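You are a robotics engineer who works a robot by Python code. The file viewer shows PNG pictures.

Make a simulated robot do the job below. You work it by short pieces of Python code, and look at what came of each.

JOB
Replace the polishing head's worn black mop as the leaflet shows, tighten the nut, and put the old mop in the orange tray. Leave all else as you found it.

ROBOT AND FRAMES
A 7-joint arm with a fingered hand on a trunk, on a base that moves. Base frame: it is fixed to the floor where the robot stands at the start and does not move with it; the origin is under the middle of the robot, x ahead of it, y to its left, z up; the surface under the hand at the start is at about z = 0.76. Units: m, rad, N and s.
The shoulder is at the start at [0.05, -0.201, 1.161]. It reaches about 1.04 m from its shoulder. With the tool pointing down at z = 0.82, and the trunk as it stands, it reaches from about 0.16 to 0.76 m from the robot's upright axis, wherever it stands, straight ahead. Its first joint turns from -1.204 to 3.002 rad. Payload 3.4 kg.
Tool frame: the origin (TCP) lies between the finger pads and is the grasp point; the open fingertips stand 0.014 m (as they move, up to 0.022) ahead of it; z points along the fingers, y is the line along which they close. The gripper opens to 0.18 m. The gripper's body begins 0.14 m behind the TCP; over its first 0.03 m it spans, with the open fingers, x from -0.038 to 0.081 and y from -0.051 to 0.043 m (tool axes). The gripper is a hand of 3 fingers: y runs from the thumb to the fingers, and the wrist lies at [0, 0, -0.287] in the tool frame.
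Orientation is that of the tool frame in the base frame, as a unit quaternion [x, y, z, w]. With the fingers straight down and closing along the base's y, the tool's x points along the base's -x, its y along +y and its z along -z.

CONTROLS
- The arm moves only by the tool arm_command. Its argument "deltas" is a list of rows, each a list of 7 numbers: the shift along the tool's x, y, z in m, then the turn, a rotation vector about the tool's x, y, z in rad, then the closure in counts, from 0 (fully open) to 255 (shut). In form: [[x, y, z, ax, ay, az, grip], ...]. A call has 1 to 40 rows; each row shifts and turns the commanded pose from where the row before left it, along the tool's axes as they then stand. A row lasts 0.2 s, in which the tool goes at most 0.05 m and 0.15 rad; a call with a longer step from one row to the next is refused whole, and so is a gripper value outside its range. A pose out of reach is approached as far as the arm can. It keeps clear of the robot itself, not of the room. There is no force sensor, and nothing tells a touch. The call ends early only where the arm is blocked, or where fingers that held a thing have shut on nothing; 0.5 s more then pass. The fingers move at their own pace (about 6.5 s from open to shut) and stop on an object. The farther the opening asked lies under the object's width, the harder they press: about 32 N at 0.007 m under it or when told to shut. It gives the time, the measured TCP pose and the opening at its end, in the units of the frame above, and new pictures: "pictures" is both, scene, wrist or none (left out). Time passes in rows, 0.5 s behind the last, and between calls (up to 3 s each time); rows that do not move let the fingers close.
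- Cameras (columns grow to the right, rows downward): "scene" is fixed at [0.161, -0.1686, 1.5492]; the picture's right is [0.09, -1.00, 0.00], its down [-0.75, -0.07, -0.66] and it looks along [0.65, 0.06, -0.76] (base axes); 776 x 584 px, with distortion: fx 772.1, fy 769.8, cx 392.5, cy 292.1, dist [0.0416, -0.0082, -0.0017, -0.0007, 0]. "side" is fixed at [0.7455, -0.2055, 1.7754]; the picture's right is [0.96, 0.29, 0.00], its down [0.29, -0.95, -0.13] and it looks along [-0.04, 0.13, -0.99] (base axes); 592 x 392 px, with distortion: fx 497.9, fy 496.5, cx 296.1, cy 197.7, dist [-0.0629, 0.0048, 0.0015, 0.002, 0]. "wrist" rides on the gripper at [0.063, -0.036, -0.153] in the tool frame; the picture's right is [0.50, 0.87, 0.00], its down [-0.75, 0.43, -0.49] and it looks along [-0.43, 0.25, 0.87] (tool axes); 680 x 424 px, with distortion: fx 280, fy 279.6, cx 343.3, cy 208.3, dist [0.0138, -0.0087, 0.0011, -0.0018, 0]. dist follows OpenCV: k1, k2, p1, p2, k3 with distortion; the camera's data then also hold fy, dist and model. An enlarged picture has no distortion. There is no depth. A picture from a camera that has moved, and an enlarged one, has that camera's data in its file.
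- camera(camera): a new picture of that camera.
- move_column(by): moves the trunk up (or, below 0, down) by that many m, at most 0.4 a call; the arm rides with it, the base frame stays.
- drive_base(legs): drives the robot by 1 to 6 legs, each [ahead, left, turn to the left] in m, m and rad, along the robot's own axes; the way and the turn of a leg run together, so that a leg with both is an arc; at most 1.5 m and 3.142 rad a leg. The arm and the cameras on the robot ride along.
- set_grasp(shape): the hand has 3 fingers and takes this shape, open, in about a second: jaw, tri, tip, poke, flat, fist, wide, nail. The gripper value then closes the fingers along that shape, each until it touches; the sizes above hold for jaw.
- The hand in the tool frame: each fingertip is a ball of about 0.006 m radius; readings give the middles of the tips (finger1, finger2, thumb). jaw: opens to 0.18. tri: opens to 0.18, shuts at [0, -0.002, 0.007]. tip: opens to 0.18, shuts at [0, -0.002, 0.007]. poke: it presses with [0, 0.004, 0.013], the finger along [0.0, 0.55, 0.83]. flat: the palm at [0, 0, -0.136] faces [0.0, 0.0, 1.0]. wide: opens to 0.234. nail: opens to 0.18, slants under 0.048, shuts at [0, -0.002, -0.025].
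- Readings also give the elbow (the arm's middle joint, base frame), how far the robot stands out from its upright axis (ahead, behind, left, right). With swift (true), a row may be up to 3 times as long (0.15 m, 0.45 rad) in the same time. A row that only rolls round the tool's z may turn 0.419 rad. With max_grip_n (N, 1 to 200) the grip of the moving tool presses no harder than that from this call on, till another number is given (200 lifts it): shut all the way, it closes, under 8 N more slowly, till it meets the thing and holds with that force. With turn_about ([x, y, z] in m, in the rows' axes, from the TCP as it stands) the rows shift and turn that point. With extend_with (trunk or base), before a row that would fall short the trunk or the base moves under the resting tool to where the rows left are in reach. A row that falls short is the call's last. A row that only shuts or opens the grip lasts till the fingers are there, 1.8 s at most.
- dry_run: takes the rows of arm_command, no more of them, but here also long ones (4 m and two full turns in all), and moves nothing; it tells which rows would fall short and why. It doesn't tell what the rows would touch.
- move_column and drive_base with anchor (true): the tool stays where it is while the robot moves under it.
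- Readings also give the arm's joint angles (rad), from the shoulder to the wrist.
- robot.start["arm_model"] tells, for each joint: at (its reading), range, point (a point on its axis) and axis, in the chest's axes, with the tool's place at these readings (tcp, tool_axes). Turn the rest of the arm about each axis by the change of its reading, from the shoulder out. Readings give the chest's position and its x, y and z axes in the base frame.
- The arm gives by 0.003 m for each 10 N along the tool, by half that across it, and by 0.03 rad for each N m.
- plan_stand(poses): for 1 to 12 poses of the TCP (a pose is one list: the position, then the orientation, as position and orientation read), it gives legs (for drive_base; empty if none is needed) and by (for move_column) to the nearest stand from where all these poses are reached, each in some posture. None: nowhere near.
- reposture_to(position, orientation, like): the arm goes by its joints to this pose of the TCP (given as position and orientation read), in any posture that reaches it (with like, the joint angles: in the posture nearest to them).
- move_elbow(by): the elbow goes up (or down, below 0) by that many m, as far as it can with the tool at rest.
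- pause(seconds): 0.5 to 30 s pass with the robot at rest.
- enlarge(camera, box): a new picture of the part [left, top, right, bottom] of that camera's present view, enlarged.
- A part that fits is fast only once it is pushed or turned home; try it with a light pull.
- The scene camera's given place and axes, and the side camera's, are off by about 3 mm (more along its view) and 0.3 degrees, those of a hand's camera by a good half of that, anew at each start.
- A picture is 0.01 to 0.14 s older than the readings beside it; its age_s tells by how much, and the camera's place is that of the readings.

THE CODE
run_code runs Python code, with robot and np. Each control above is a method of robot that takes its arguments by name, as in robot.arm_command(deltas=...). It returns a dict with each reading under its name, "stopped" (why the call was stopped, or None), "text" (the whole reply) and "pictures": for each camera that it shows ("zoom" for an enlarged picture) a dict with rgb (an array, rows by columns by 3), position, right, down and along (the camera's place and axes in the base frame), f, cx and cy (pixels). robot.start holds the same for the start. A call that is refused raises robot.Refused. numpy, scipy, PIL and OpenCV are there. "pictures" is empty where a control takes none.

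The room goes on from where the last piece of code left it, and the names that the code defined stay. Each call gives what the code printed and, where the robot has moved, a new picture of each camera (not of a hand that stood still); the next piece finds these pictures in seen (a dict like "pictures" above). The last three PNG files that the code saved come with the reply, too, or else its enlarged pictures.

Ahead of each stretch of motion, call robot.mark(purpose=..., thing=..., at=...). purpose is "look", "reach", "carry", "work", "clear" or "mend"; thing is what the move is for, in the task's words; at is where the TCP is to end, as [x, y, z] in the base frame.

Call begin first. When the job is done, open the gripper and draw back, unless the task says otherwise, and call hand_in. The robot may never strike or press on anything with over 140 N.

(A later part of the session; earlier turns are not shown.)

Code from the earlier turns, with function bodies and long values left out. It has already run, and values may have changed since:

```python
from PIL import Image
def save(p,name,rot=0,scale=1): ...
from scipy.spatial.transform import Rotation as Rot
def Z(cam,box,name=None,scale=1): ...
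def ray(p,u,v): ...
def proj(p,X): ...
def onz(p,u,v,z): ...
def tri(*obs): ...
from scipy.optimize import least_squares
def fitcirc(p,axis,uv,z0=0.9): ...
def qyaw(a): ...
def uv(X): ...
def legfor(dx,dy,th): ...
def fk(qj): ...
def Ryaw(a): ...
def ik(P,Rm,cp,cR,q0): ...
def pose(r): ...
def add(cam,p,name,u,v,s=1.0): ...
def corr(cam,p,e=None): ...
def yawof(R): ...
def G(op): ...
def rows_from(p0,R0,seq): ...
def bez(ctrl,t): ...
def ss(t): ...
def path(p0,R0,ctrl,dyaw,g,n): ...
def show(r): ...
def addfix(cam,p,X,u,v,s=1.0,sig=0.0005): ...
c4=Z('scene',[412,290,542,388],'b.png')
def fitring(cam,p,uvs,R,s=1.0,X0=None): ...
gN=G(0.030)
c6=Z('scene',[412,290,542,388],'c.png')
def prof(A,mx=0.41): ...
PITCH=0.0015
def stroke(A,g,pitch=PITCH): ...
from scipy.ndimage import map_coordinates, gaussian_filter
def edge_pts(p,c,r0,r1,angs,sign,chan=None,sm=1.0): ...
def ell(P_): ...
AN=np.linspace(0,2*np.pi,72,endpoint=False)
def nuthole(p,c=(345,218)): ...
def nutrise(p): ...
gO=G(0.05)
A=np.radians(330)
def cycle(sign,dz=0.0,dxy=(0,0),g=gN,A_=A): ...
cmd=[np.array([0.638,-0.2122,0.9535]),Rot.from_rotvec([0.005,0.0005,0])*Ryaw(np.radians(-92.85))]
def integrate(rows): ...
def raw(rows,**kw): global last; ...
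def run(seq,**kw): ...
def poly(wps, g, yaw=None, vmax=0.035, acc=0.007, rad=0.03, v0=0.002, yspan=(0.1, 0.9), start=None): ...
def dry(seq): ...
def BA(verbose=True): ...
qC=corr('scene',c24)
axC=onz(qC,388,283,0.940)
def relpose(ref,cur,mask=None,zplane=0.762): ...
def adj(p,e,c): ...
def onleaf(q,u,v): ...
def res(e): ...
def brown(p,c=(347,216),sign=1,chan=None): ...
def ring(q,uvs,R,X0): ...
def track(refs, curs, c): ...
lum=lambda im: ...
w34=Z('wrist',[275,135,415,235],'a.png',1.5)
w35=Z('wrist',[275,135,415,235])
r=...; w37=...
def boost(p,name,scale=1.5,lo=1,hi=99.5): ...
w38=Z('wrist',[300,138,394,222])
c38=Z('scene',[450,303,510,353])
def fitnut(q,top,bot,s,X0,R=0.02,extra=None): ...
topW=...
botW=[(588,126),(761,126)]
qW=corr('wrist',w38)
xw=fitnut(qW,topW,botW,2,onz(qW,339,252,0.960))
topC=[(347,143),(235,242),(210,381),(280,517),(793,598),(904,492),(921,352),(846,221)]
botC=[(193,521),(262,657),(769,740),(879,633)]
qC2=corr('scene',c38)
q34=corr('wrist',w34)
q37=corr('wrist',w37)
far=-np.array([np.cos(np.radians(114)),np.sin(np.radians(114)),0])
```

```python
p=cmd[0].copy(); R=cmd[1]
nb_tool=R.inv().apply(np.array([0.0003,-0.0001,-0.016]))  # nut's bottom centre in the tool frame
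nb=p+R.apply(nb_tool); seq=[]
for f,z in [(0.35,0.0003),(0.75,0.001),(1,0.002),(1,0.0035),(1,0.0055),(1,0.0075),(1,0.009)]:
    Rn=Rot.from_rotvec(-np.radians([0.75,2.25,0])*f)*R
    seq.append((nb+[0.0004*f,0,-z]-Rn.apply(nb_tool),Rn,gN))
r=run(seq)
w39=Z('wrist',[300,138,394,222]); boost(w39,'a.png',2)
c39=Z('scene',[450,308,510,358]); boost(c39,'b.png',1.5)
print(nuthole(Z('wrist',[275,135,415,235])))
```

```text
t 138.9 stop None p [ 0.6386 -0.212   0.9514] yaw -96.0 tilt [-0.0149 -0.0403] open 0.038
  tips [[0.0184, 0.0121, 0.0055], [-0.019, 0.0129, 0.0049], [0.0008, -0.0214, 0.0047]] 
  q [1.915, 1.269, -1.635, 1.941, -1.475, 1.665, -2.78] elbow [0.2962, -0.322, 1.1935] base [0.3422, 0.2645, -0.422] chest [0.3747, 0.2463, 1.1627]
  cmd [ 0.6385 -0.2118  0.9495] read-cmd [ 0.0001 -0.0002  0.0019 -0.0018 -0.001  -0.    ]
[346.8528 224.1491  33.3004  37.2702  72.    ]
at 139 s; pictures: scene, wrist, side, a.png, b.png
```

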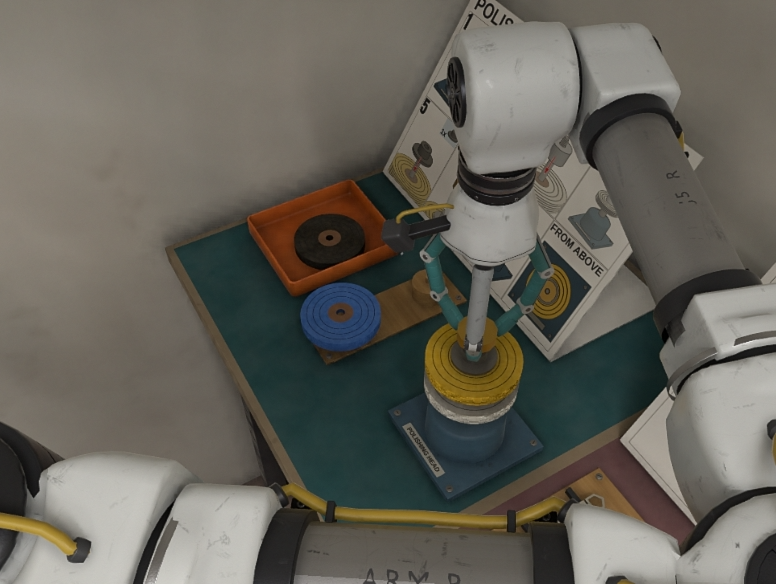

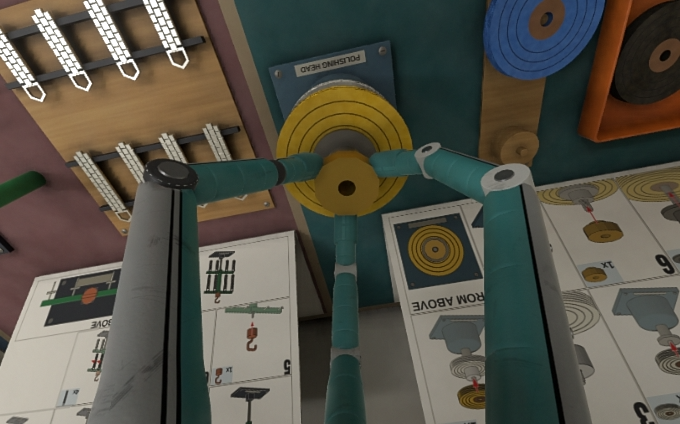

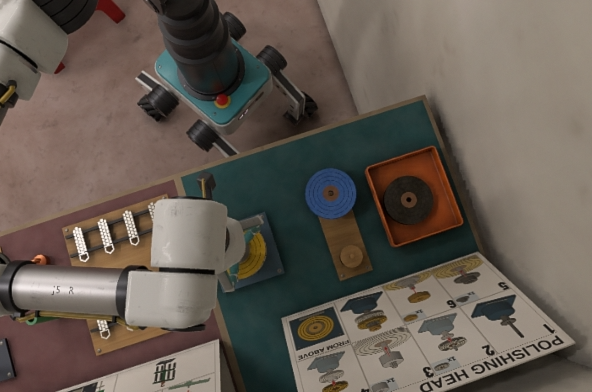

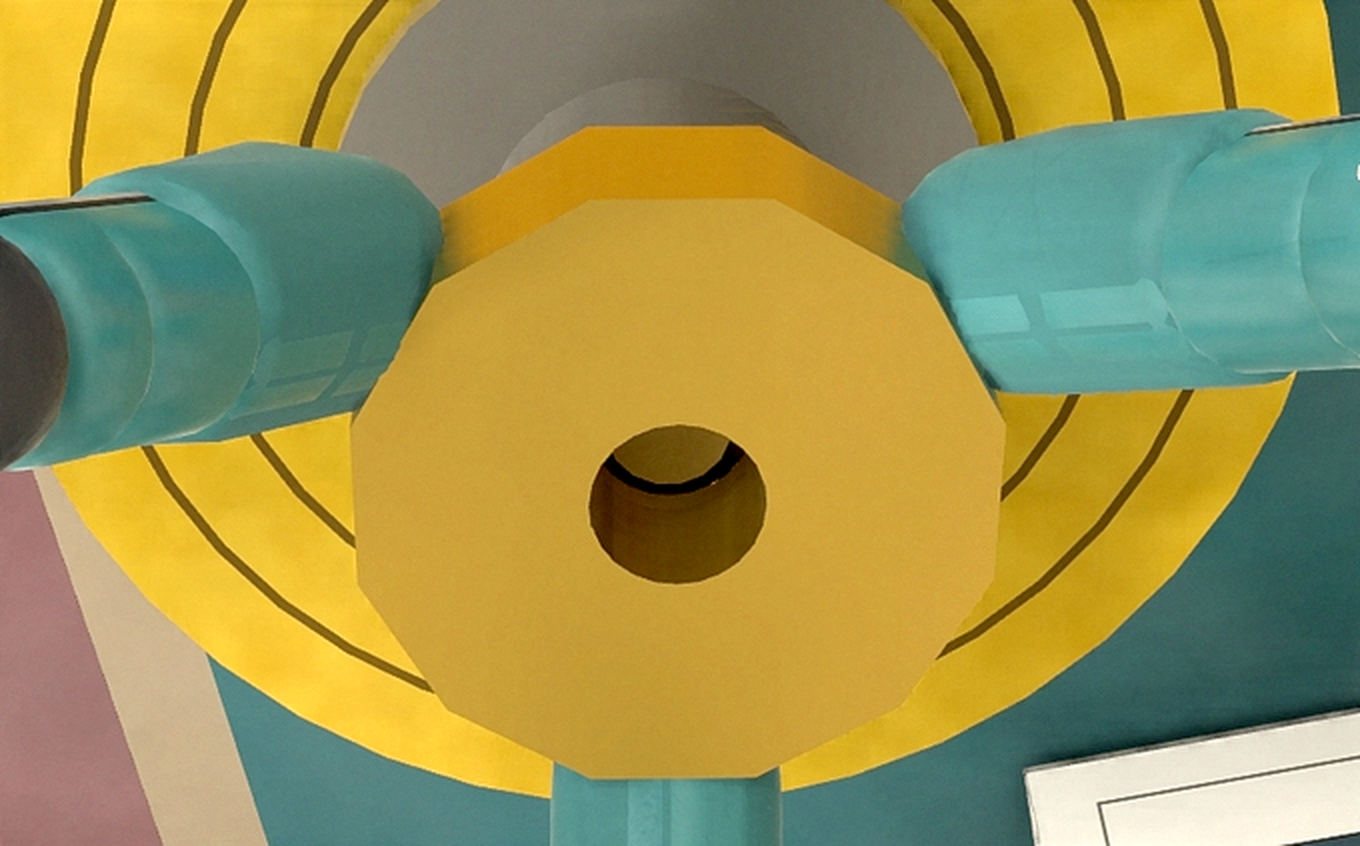

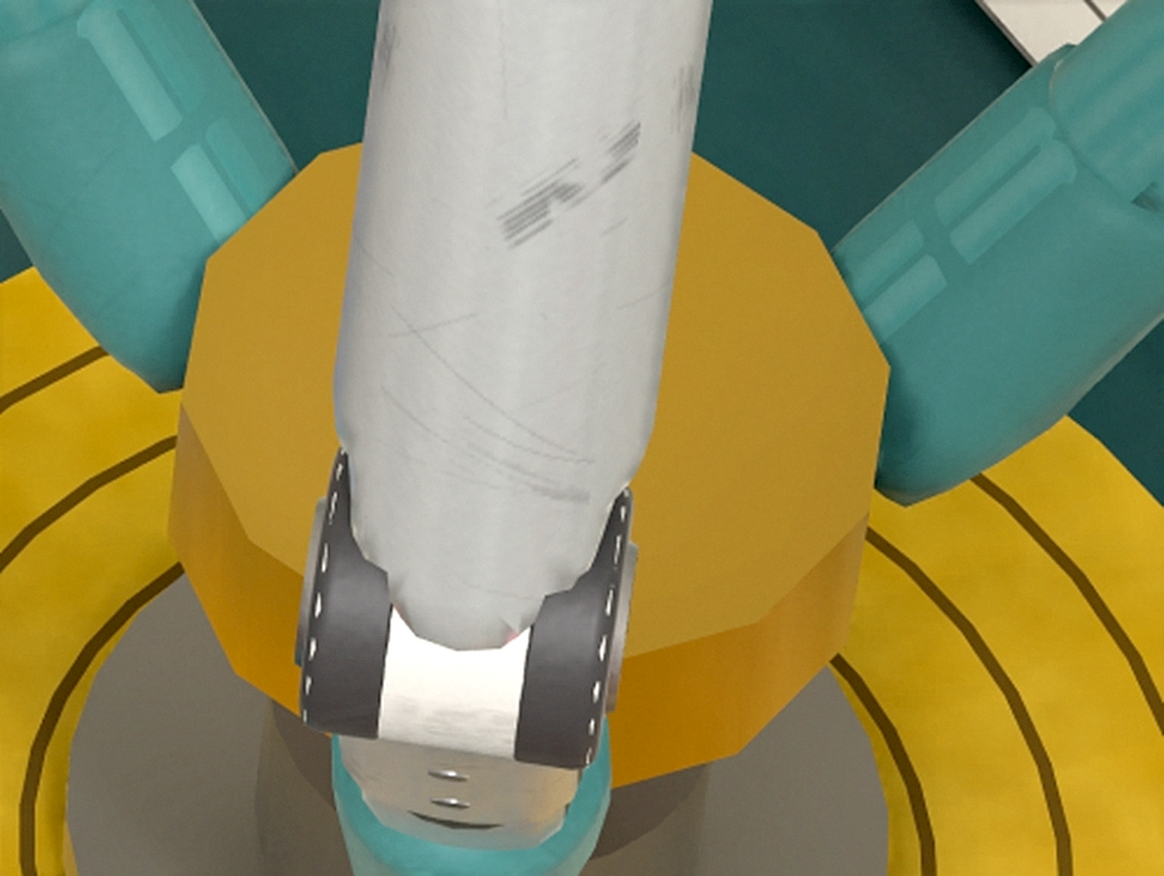

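```python
topC=[(321,154),(208,261),(182,402),(252,542),(759,622),(869,513),(890,370),(814,232)]; botC=[(167,537),(236,676),(738,754),(848,647)]
xc=fitnut(corr('scene',c39),topC,botC,1.5,[0.6387,-0.2128,0.952],R=0.0201,extra=lambda x:[(x[0]-axC[0])*1e5])
robot.mark(purpose='work',thing='nut',at=[0.6385,-0.2122,0.941])
p=cmd[0].copy(); R=cmd[1]; nb=p+R.apply(nb_tool)
down=(xc[2]-0.9488)+0.0015; print('down',down)
seq=[(p+[0,0,-down*f],R,gN) for f in (0.35,0.7,1)]
angs=np.cumsum([0.05,0.1]+[0.145]*20+[0.09])
for a in angs:
    Rn=Rot.from_euler('z',-a)*R
    seq.append((nb+[0,0,-down-a*PITCH/2/np.pi]-Rn.apply(nb_tool),Rn,gN))
if 0.002<down<0.007:
    r=run(seq)
    w40=Z('wrist',[300,138,394,222]); boost(w40,'a.png',2)
    c40=Z('scene',[412,290,542,388],'b.png')
    print(nuthole(Z('wrist',[275,135,415,235])))
```

```text
[ 0.6387 -0.2122  0.9519] tilt deg [0.2455 0.4789] ang 8.78 res 1.9
down 0.004643401482743724
t 144.6 stop None p [ 0.6392 -0.2117  0.9454] yaw 83.8 tilt [0.009  0.0349] open 0.0376
  tips [[0.0186, 0.01, 0.0065], [-0.019, 0.0108, 0.0062], [0.0, -0.0222, 0.0067]] 
  q [1.944, 1.216, -1.698, 1.871, -1.431, 1.696, 0.347] elbow [0.3133, -0.3244, 1.2008] base [0.3422, 0.2645, -0.422] chest [0.3746, 0.2448, 1.1599]
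  cmd [ 0.6403 -0.2124  0.9441] read-cmd [-0.0011  0.0007  0.0013 -0.0042 -0.0043 -0.0044]
[341.4842 218.6726  33.5102  37.2828  72.    ]
at 145 s; pictures: scene, wrist, side, a.png, b.png
```

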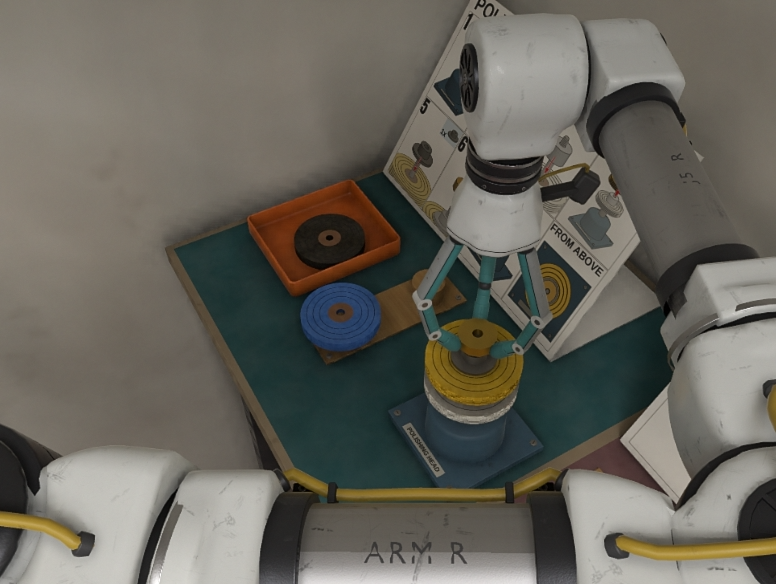

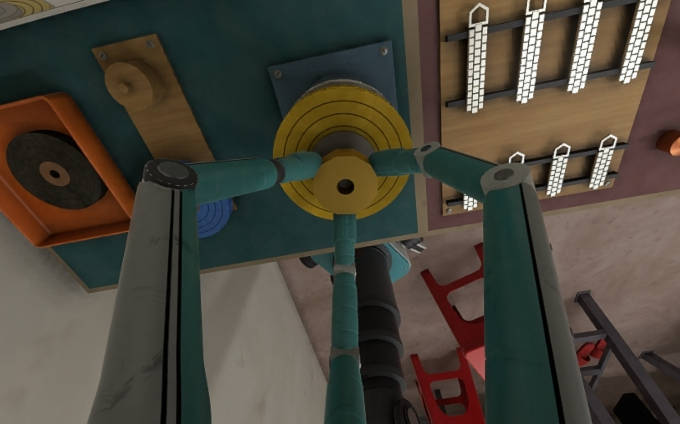

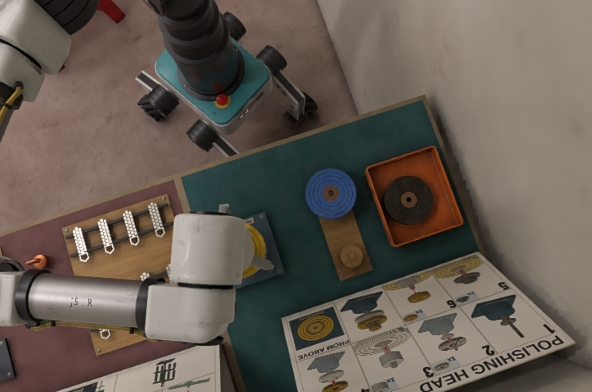

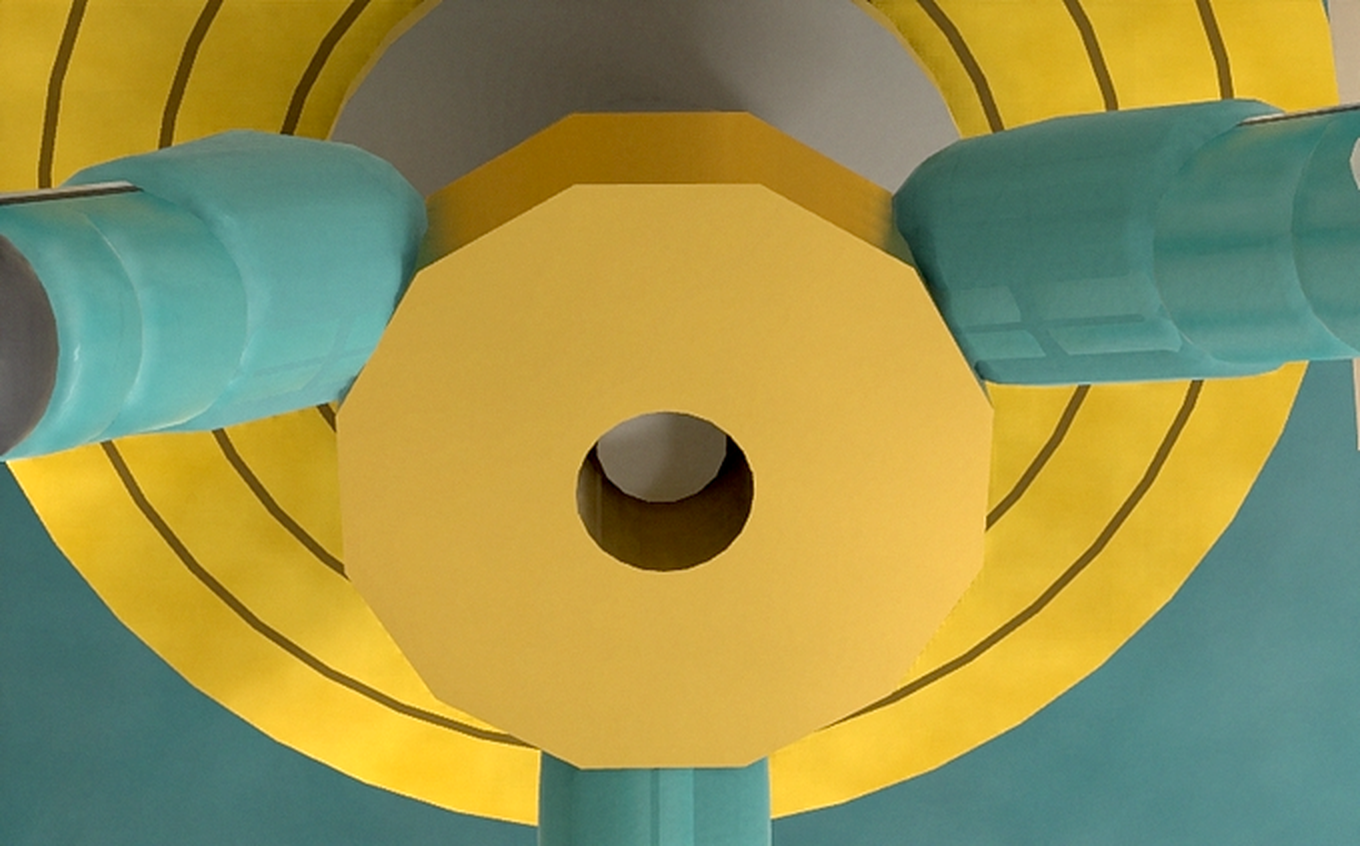

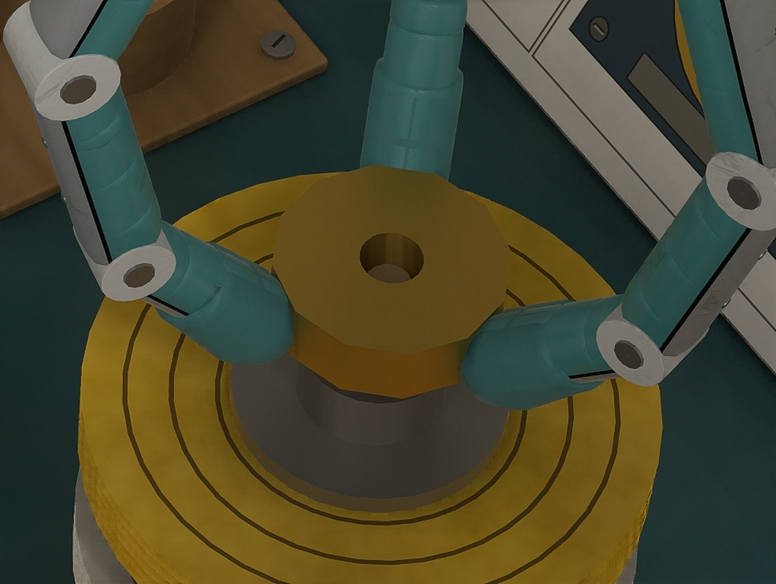

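```python
def nuth(p,c=(391,262)):
    e=ell(edge_pts(p,np.array(c,float),14,44,AN,1)); e=ell(edge_pts(p,e[:2],18,38,AN,1))
    q=corr('scene',p); o,d=ray(q,*e[:2]); t=((axC-o)[:2]@d[:2])/(d[:2]@d[:2]); X=o+t*d
    return e.round(2),round((X[2]-0.94)*1000,2),round((X[1]-axC[1])*1000,2)
print('start',nuth(c4,(389,277)),'after 54 deg',nuth(c6,(389,277)),'now',nuth(c40))
p=cmd[0].copy(); R=cmd[1]; nb=p+R.apply(nb_tool); seq=[]
st=np.array([0.08]+[0.147]*16+[0.1,0.05]); st*=np.radians(148)/st.sum()
for a in np.cumsum(st):
    Rn=Rot.from_euler('z',-a)*R
    seq.append((nb+[-0.0006,0,-a*PITCH/2/np.pi]-Rn.apply(nb_tool),Rn,gN))
r=run(seq)
c41=Z('scene',[412,290,542,388],'b.png'); w41=Z('wrist',[275,135,415,235],'a.png',1.5); print(nuthole(w41),nuth(c41))
```

```text
start (array([388.49, 277.19,  24.92,  32.11,  72.  ]), np.float64(1.57), np.float64(0.05)) after 54 deg (array([388.63, 276.34,  25.05,  32.01,  72.  ]), np.float64(1.81), np.float64(0.05)) now (array([391.24, 257.59,  25.08,  32.34,  72.  ]), np.float64(6.88), np.float64(0.05))
t 148.7 stop None p [ 0.6389 -0.2123  0.9454] yaw -64.0 tilt [ 0.0011 -0.036 ] open 0.0376
  tips [[0.0186, 0.01, 0.0065], [-0.019, 0.0108, 0.0062], [0.0, -0.0222, 0.0067]] 
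  q [1.997, 1.272, -1.751, 1.93, -1.45, 1.623, 2.927] elbow [0.2911, -0.3207, 1.2016] base [0.3422, 0.2645, -0.422] chest [0.3741, 0.2453, 1.1625]
  cmd [ 0.6378 -0.2123  0.9435] read-cmd [ 0.0011  0.      0.0019 -0.0086  0.0042 -0.0019]
[342.3055 223.0832  33.339   37.2247  72.    ] (array([390.88, 259.97,  25.08,  32.25,  72.  ]), np.float64(6.24), np.float64(0.05))
at 149 s; pictures: scene, wrist, side, b.png, a.png
```

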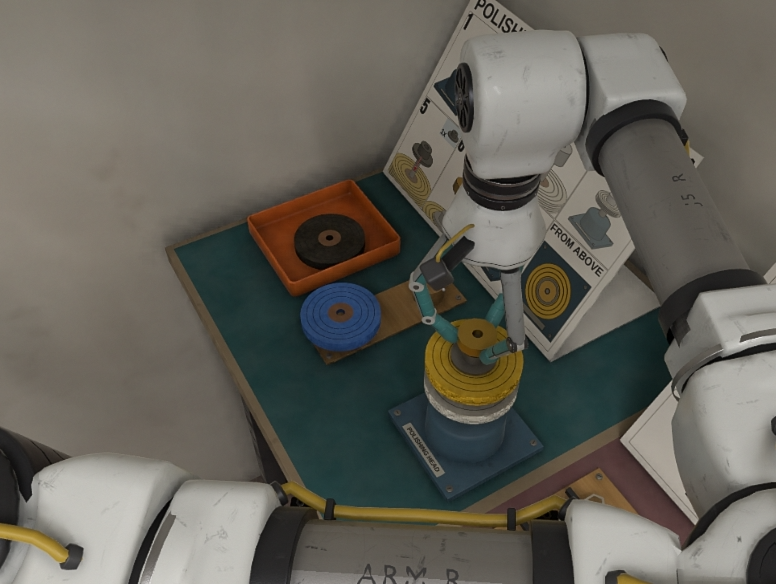

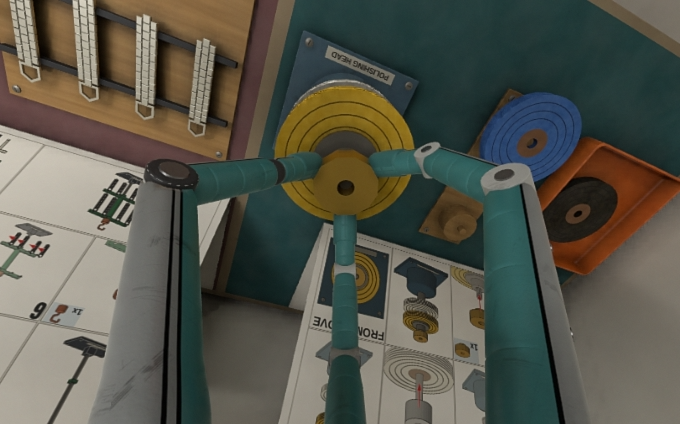

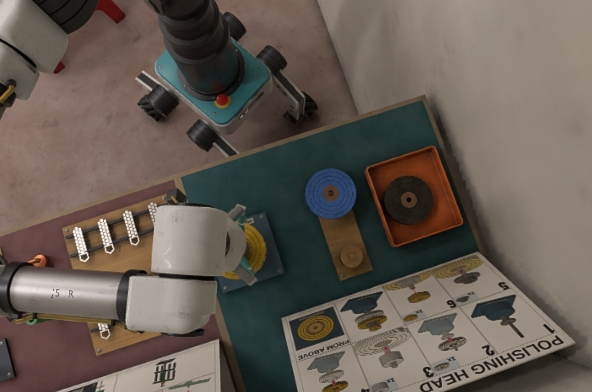

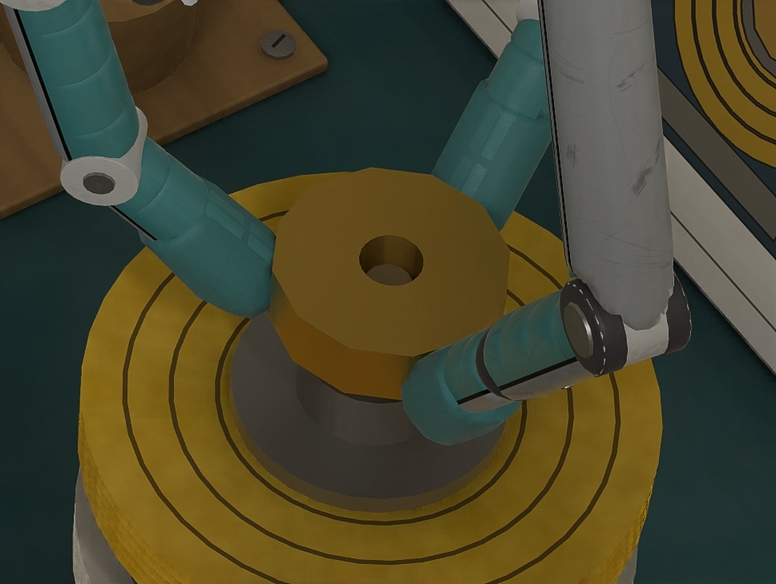

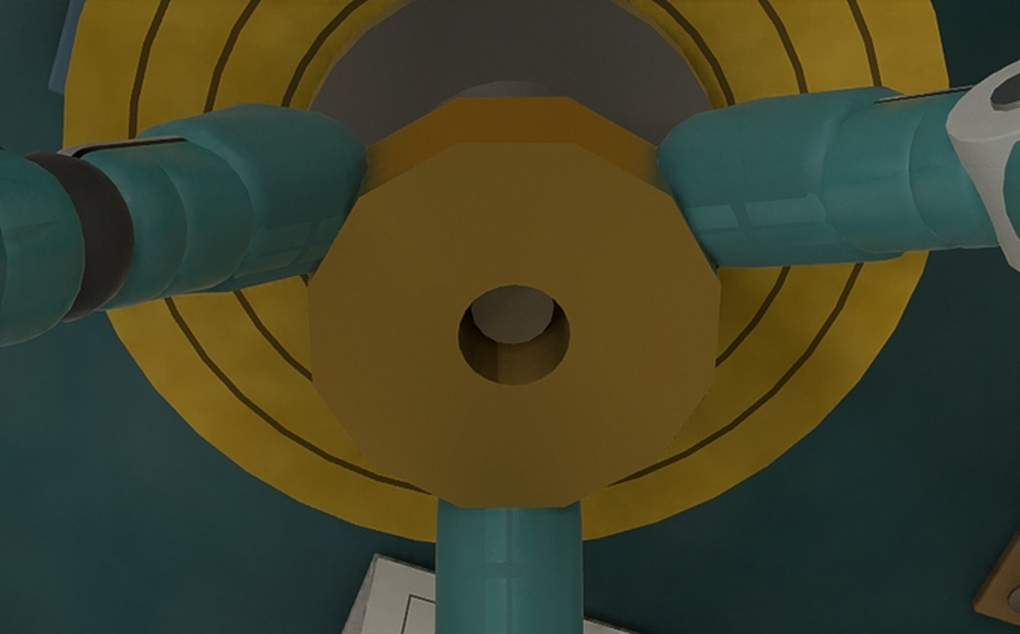

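```python
def tight_cycle(first=False,Aback=A,Afwd=A):
    rows=[[0,0,0,0,0,0,gO]]; done=0
    if first:
        p,R=cmd; y0=yawof(R); tilt=(R*Ryaw(y0).inv()).as_rotvec(); tgt=np.array([0.6386,-0.2122,0.9448])
        rows+=rows_from(p,R,[(p+(tgt-p)*f,Rot.from_rotvec(tilt*(1-f))*Ryaw(y0+a),gO) for f,a in ((0.5,0.08),(1,0.22))]); done=0.22
    rows+=[[0,0,0,0,0,a,gO] for a in prof(-(Aback-done))]
    return rows+[[0,0,0,0,0,0,gN]]*2+stroke(Afwd,gN)
hprev=6.24
for k in range(3):
    r=raw(tight_cycle(k==0))
    c42=Z('scene',[412,290,542,388],'b.png'); w42=Z('wrist',[275,135,415,235],'a.png',1.5); h=nuthole(w42); nh=nuth(c42,(390,268)); print(k,h,nh)
    bad=abs(hprev-nh[1]-1.43)>0.25; hprev=nh[1]
    if bad or r['stopped'] or np.hypot(h[0]-345,h[1]-219)>8: break
```

```text
t 158.3 stop None p [ 0.6385 -0.2125  0.9454] yaw -64.3 tilt [0. 0.] open 0.0366
  tips [[0.0192, 0.0116, 0.0062], [-0.0201, 0.0118, 0.0069], [0.0, -0.0207, 0.0055]] 
  q [1.983, 1.243, -1.747, 1.904, -1.445, 1.649, 2.932] elbow [0.3021, -0.3191, 1.2046] base [0.3422, 0.2645, -0.422] chest [0.3731, 0.245, 1.1643]
  cmd [ 0.6386 -0.2122  0.9434] read-cmd [-0.0001 -0.0003  0.002   0.     -0.     -0.0061]
0 [345.2295 220.078   33.6095  36.9619  72.    ] (array([390.12, 265.  ,  25.04,  32.14,  72.  ]), np.float64(4.88), np.float64(0.06))
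t 167.8 stop None p [ 0.6382 -0.2124  0.9453] yaw -63.9 tilt [-0.0028 -0.0006] open 0.038
  tips [[0.0192, 0.0116, 0.0062], [-0.0203, 0.0114, 0.0059], [-0.0003, -0.0208, 0.0044]] 
  q [1.967, 1.241, -1.735, 1.908, -1.452, 1.651, 2.932] elbow [0.3031, -0.3202, 1.2061] base [0.3422, 0.2646, -0.422] chest [0.3726, 0.2457, 1.1654]
  cmd [ 0.6386 -0.2122  0.942 ] read-cmd [-0.0004 -0.0002  0.0033 -0.0028 -0.0006  0.0012]
1 [342.713  221.8841  33.4019  36.8944  72.    ] (array([389.44, 270.16,  25.08,  32.07,  72.  ]), np.float64(3.48), np.float64(0.05))
t 177.2 stop None p [ 0.6376 -0.2123  0.9438] yaw -63.8 tilt [ 0.0017 -0.0011] open 0.0381
  tips [[0.0192, 0.0116, 0.0062], [-0.0203, 0.0114, 0.0059], [-0.0003, -0.0208, 0.0044]] 
  q [1.974, 1.246, -1.742, 1.908, -1.449, 1.648, 2.925] elbow [0.3019, -0.3218, 1.1977] base [0.3422, 0.2645, -0.422] chest [0.3734, 0.2448, 1.1639]
  cmd [ 0.6386 -0.2122  0.9407] read-cmd [-0.001  -0.0001  0.0031  0.0017 -0.0011  0.0029]
2 [345.131  219.5582  33.33    36.9324  72.    ] (array([388.75, 275.25,  25.06,  32.03,  72.  ]), np.float64(2.1), np.float64(0.05))
at 177 s; pictures: scene, wrist, side, b.png, a.png
```

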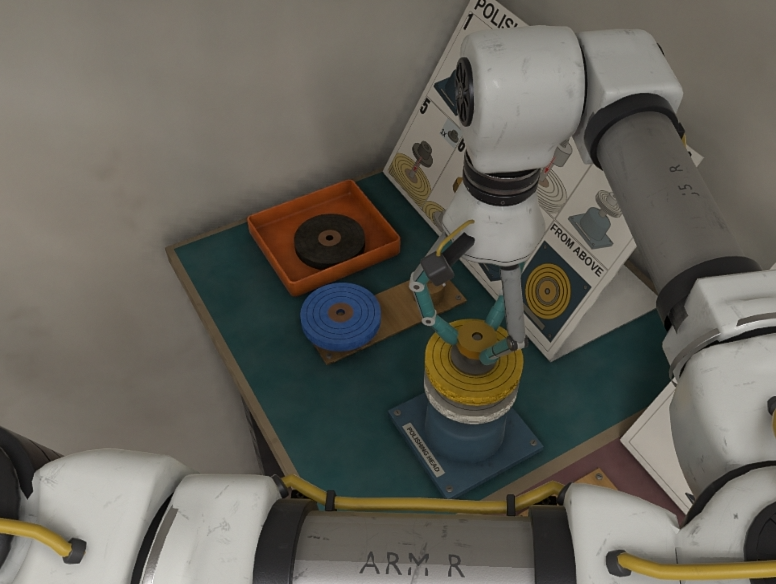

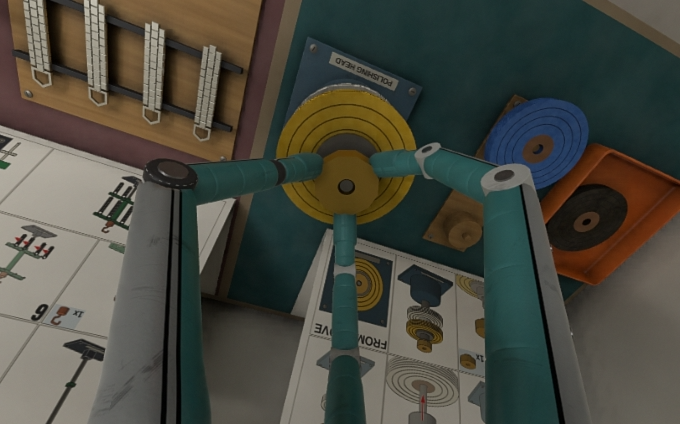

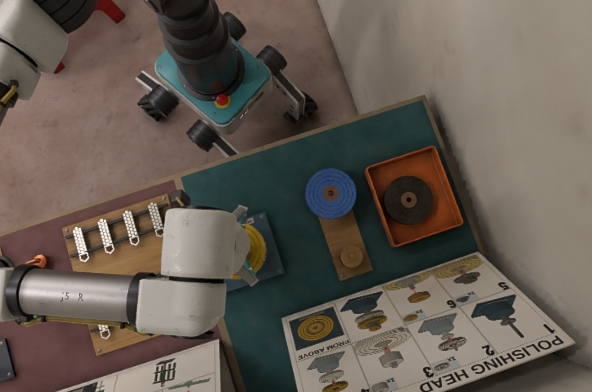

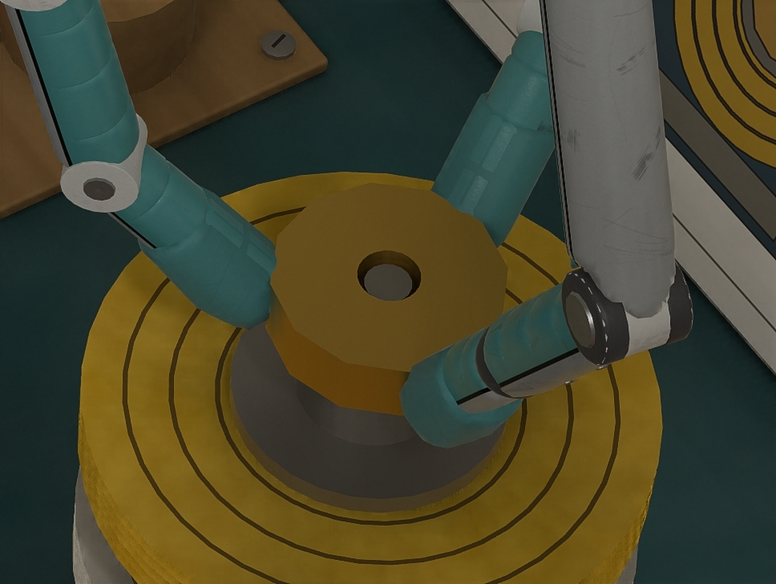

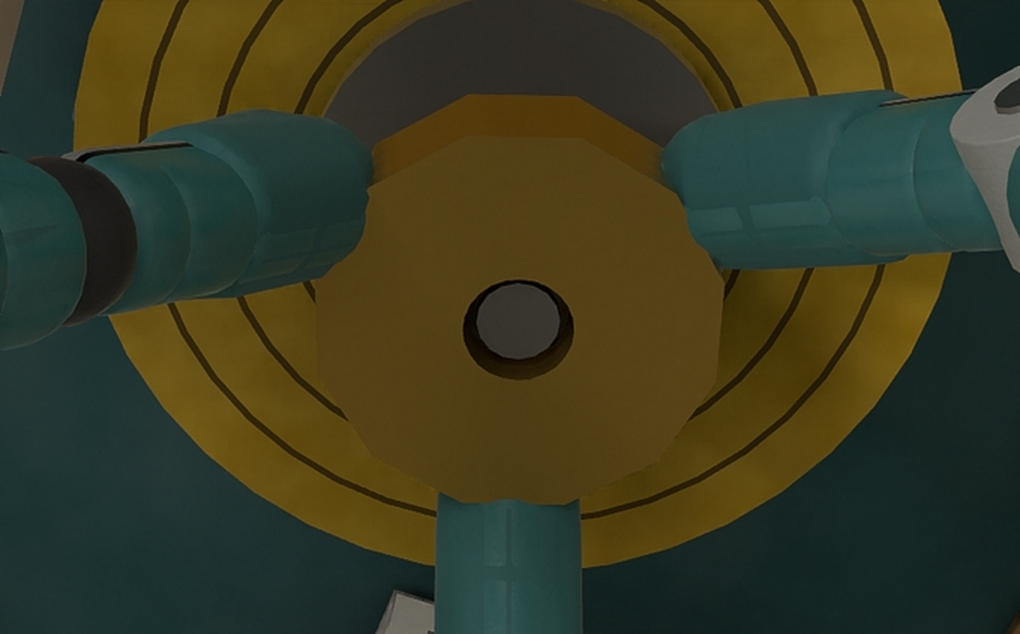

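```python
def nutang(p):
    # angle of the twelve-sided top (mod 30 degrees), from its outline
    q=corr('scene',p); z=0.94+nuth(p,(389,276))[1]/1000
    im=gaussian_filter(p['rgb'].astype(float),(1,1,0)); best=[]
    for a0 in np.arange(0,30,0.25):
        th=np.radians(np.arange(0,360,1.0)); rr=0.0202*np.cos(np.pi/12)/np.cos((th-np.radians(a0))%(np.pi/6)-np.pi/12)
        vals=[]
        for dr in (-0.00015,0.00015):
            w=proj(q,np.c_[axC[0]+(rr+dr)*np.cos(th),axC[1]+0.00005+(rr+dr)*np.sin(th),z+0*th]); vals.append(np.array([map_coordinates(im[...,c],[w[:,1],w[:,0]],order=1) for c in range(3)]))
        best.append(np.linalg.norm(vals[0]-vals[1],axis=0).sum())
    return np.argmax(best)*0.25
print('angles: start',nutang(c4),'now',nutang(c42))
back=[[0,0,0,0,0,a,gO] for a in prof(-np.radians(210))]
for w in back: w[2]=0.001/len(back)
fw=np.array([0.2,0.4,0.4,0.4,0.3,0.2,0.15,0.12,0.1,0.1,0.1,0.08,0.07]); print(np.degrees(fw.sum()))
r=raw([[0,0,0,0,0,0,gO]]+back+[[0,0,0,0,0,0,gN]]*2+[[0,0,a*PITCH/2/np.pi,0,0,a,gN] for a in fw])
c43=Z('scene',[412,290,542,388],'b.png'); w43=Z('wrist',[275,135,415,235]); boost(w43,'a.png'); print(nuthole(w43),nuth(c43,(389,276)),nutang(c43))
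```

```text
angles: start 5.25 now 10.5
150.1149423242757
t 184.7 stop None p [ 0.6398 -0.213   0.9404] yaw -4.2 tilt [0. 0.] open 0.0364
  tips [[0.0198, 0.0118, 0.0071], [-0.0185, 0.0114, 0.0068], [-0.0001, -0.0221, 0.005]] 
  q [1.99, 1.244, -1.758, 1.906, -1.447, 1.642, 1.885] elbow [0.3019, -0.3221, 1.2017] base [0.3422, 0.2645, -0.422] chest [0.375, 0.2451, 1.1618]
  cmd [ 0.6386 -0.2122  0.939 ] read-cmd [ 0.0012 -0.0008  0.0014  0.     -0.     -0.0036]
[344.2877 216.1498  33.8499  37.333   72.    ] (array([388.44, 277.46,  24.99,  32.09,  72.  ]), np.float64(1.5), np.float64(0.05)) 11.25
at 185 s; pictures: scene, wrist, side, b.png, a.png
```

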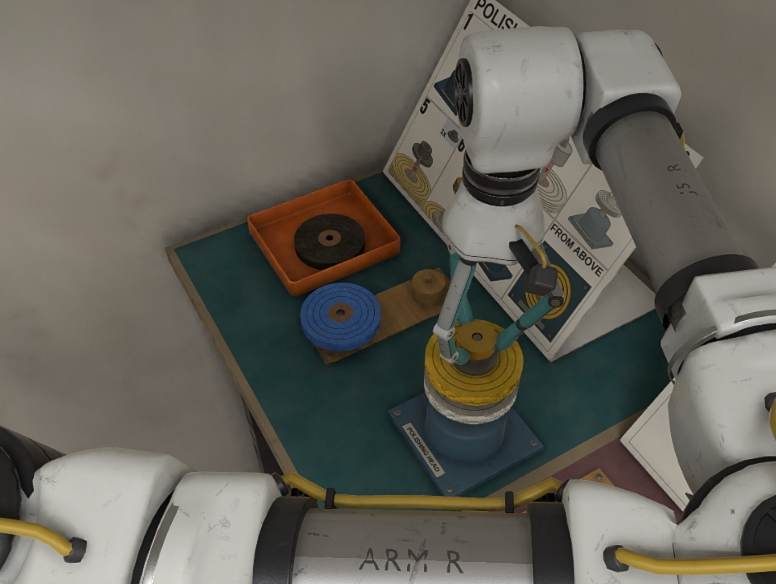

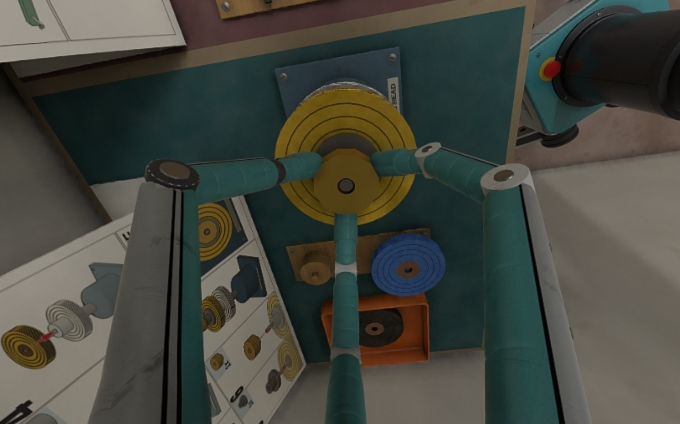

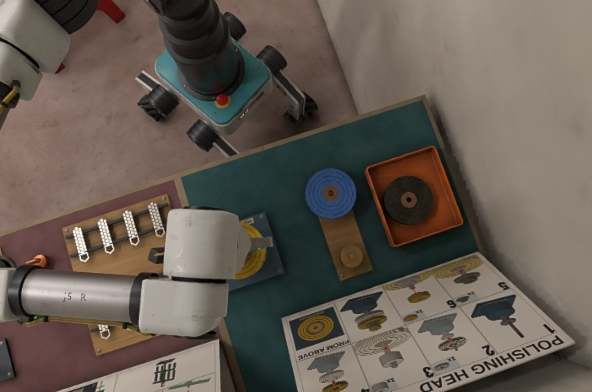

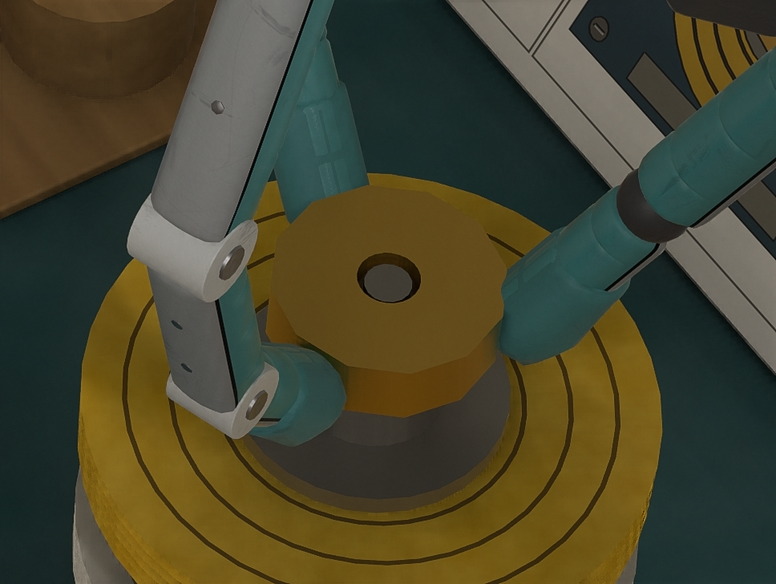

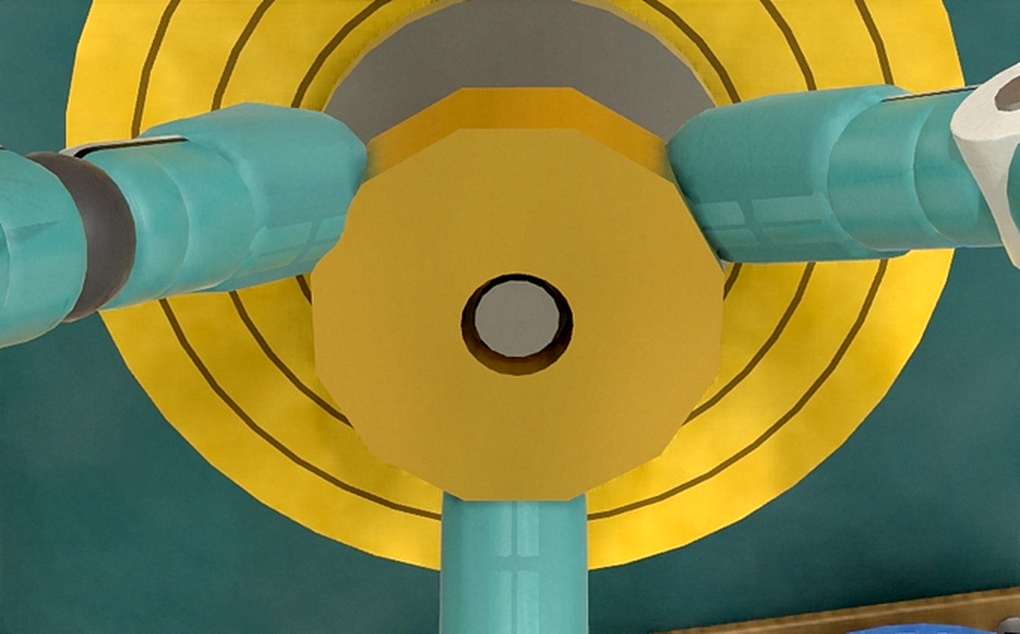

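```python
def nip(deg):
    r=raw([[0,0,0,0,0,a,gN] for a in np.radians(deg)*np.array([0.2,0.3,0.3,0.2])])
    global c44,w44
    c44=Z('scene',[412,290,542,388],'b.png'); w44=Z('wrist',[275,135,415,235]); boost(w44,'a.png')
    a=nutang(c44); print(nuthole(w44),nuth(c44,(389,276)),a); return a
aprev=11.25
a=nip(20); print('nut turned',(aprev-a)%30); aprev=a
```

```text
t 186.1 stop None p [ 0.6397 -0.2134  0.9404] yaw -24.1 tilt [-0.0008 -0.0039] open 0.0364
  tips [[0.0196, 0.0103, 0.0066], [-0.0175, 0.0118, 0.006], [-0.0001, -0.0221, 0.005]] 
  q [1.981, 1.244, -1.745, 1.908, -1.45, 1.644, 2.236] elbow [0.3032, -0.3233, 1.1988] base [0.3422, 0.2645, -0.422] chest [0.3749, 0.2448, 1.1617]
  cmd [ 0.6386 -0.2122  0.939 ] read-cmd [ 0.0011 -0.0012  0.0014 -0.0008 -0.0039 -0.0016]
[345.4044 215.4456  33.7699  37.374   72.    ] (array([388.4 , 277.71,  24.99,  32.08,  72.  ]), np.float64(1.43), np.float64(0.05)) 23.25
nut turned 18.0
at 186 s; pictures: scene, wrist, side, b.png, a.png
```

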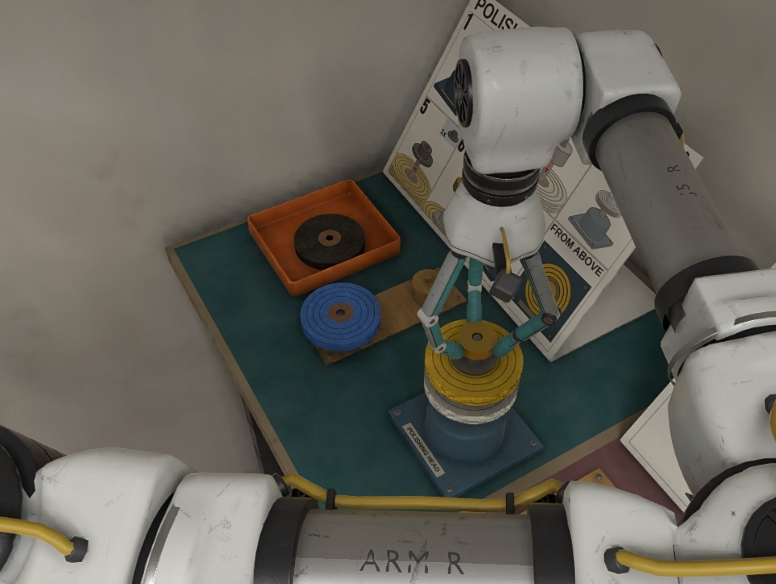

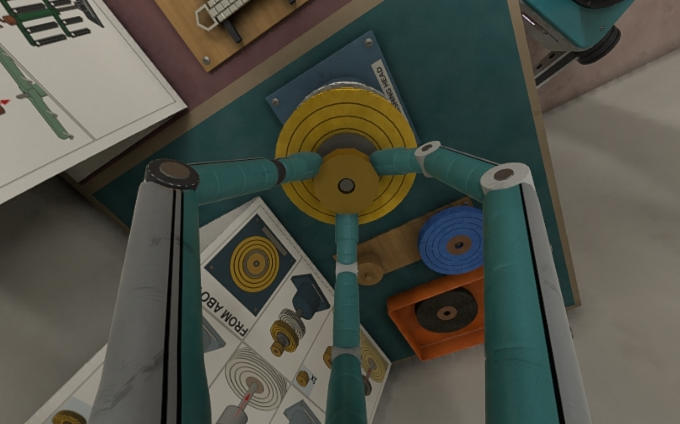

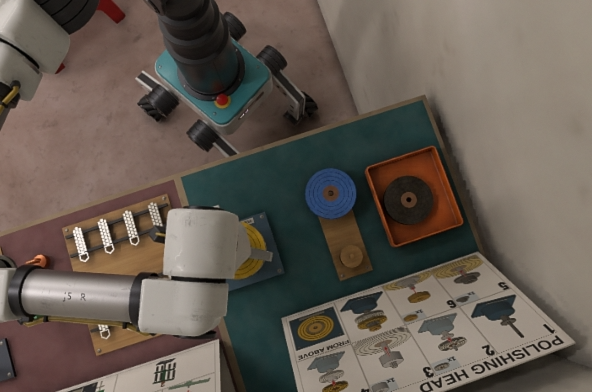

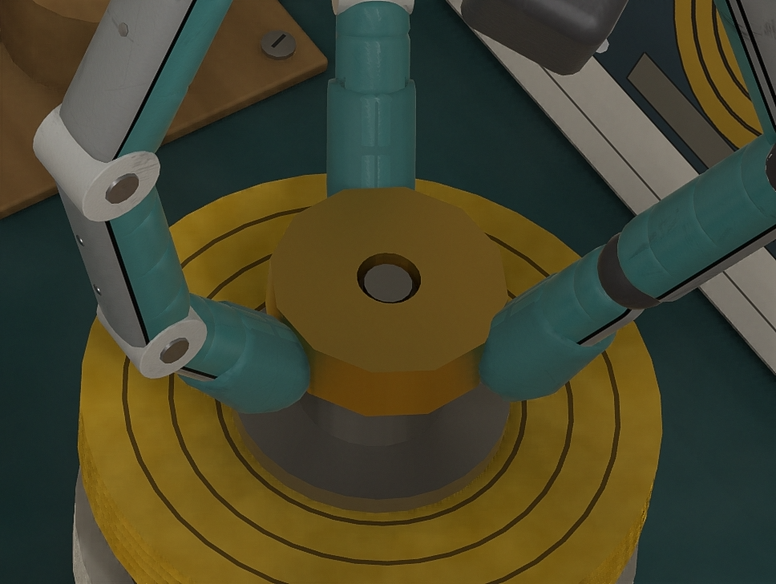

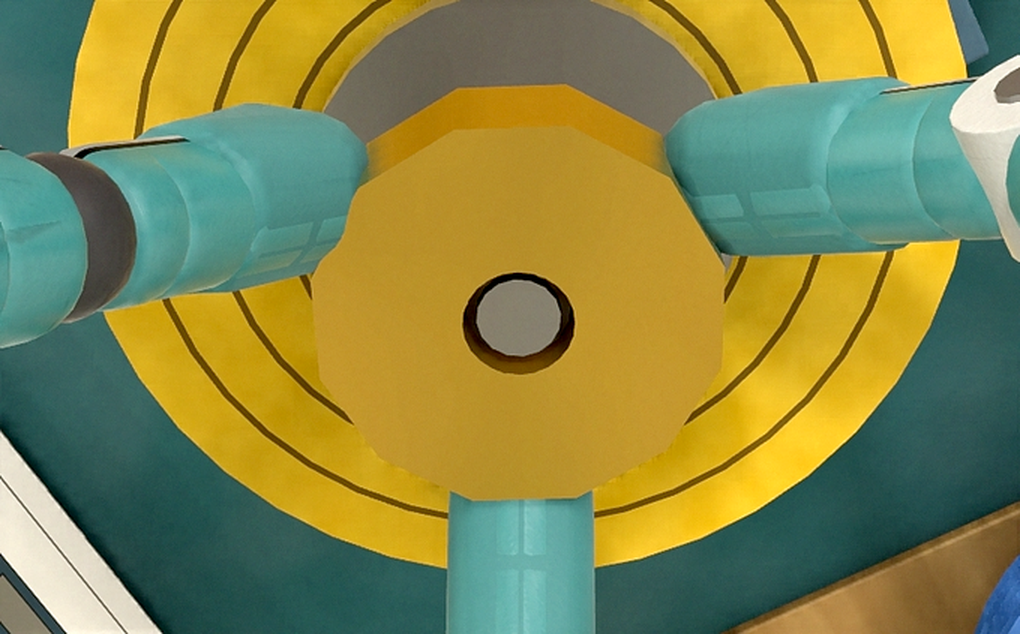

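```python
a=nip(20); print('nut turned',(aprev-a)%30); aprev=a
```

```text
t 187.5 stop None p [ 0.6394 -0.2127  0.94  ] yaw -44.2 tilt [ 0.0019 -0.0008] open 0.0362
  tips [[0.0208, 0.011, 0.0075], [-0.0178, 0.0132, 0.0062], [-0.0001, -0.0221, 0.005]] 
  q [1.97, 1.244, -1.733, 1.906, -1.45, 1.649, 2.581] elbow [0.3003, -0.3246, 1.1998] base [0.3422, 0.2645, -0.422] chest [0.3745, 0.2452, 1.1622]
  cmd [ 0.6386 -0.2122  0.939 ] read-cmd [ 0.0008 -0.0005  0.001   0.0019 -0.0007 -0.0021]
[346.6089 214.3286  33.7902  37.3108  72.    ] (array([388.42, 277.93,  24.98,  32.04,  71.  ]), np.float64(1.37), np.float64(0.05)) 6.75
nut turned 16.5
at 187 s; pictures: scene, wrist, side, b.png, a.png
```

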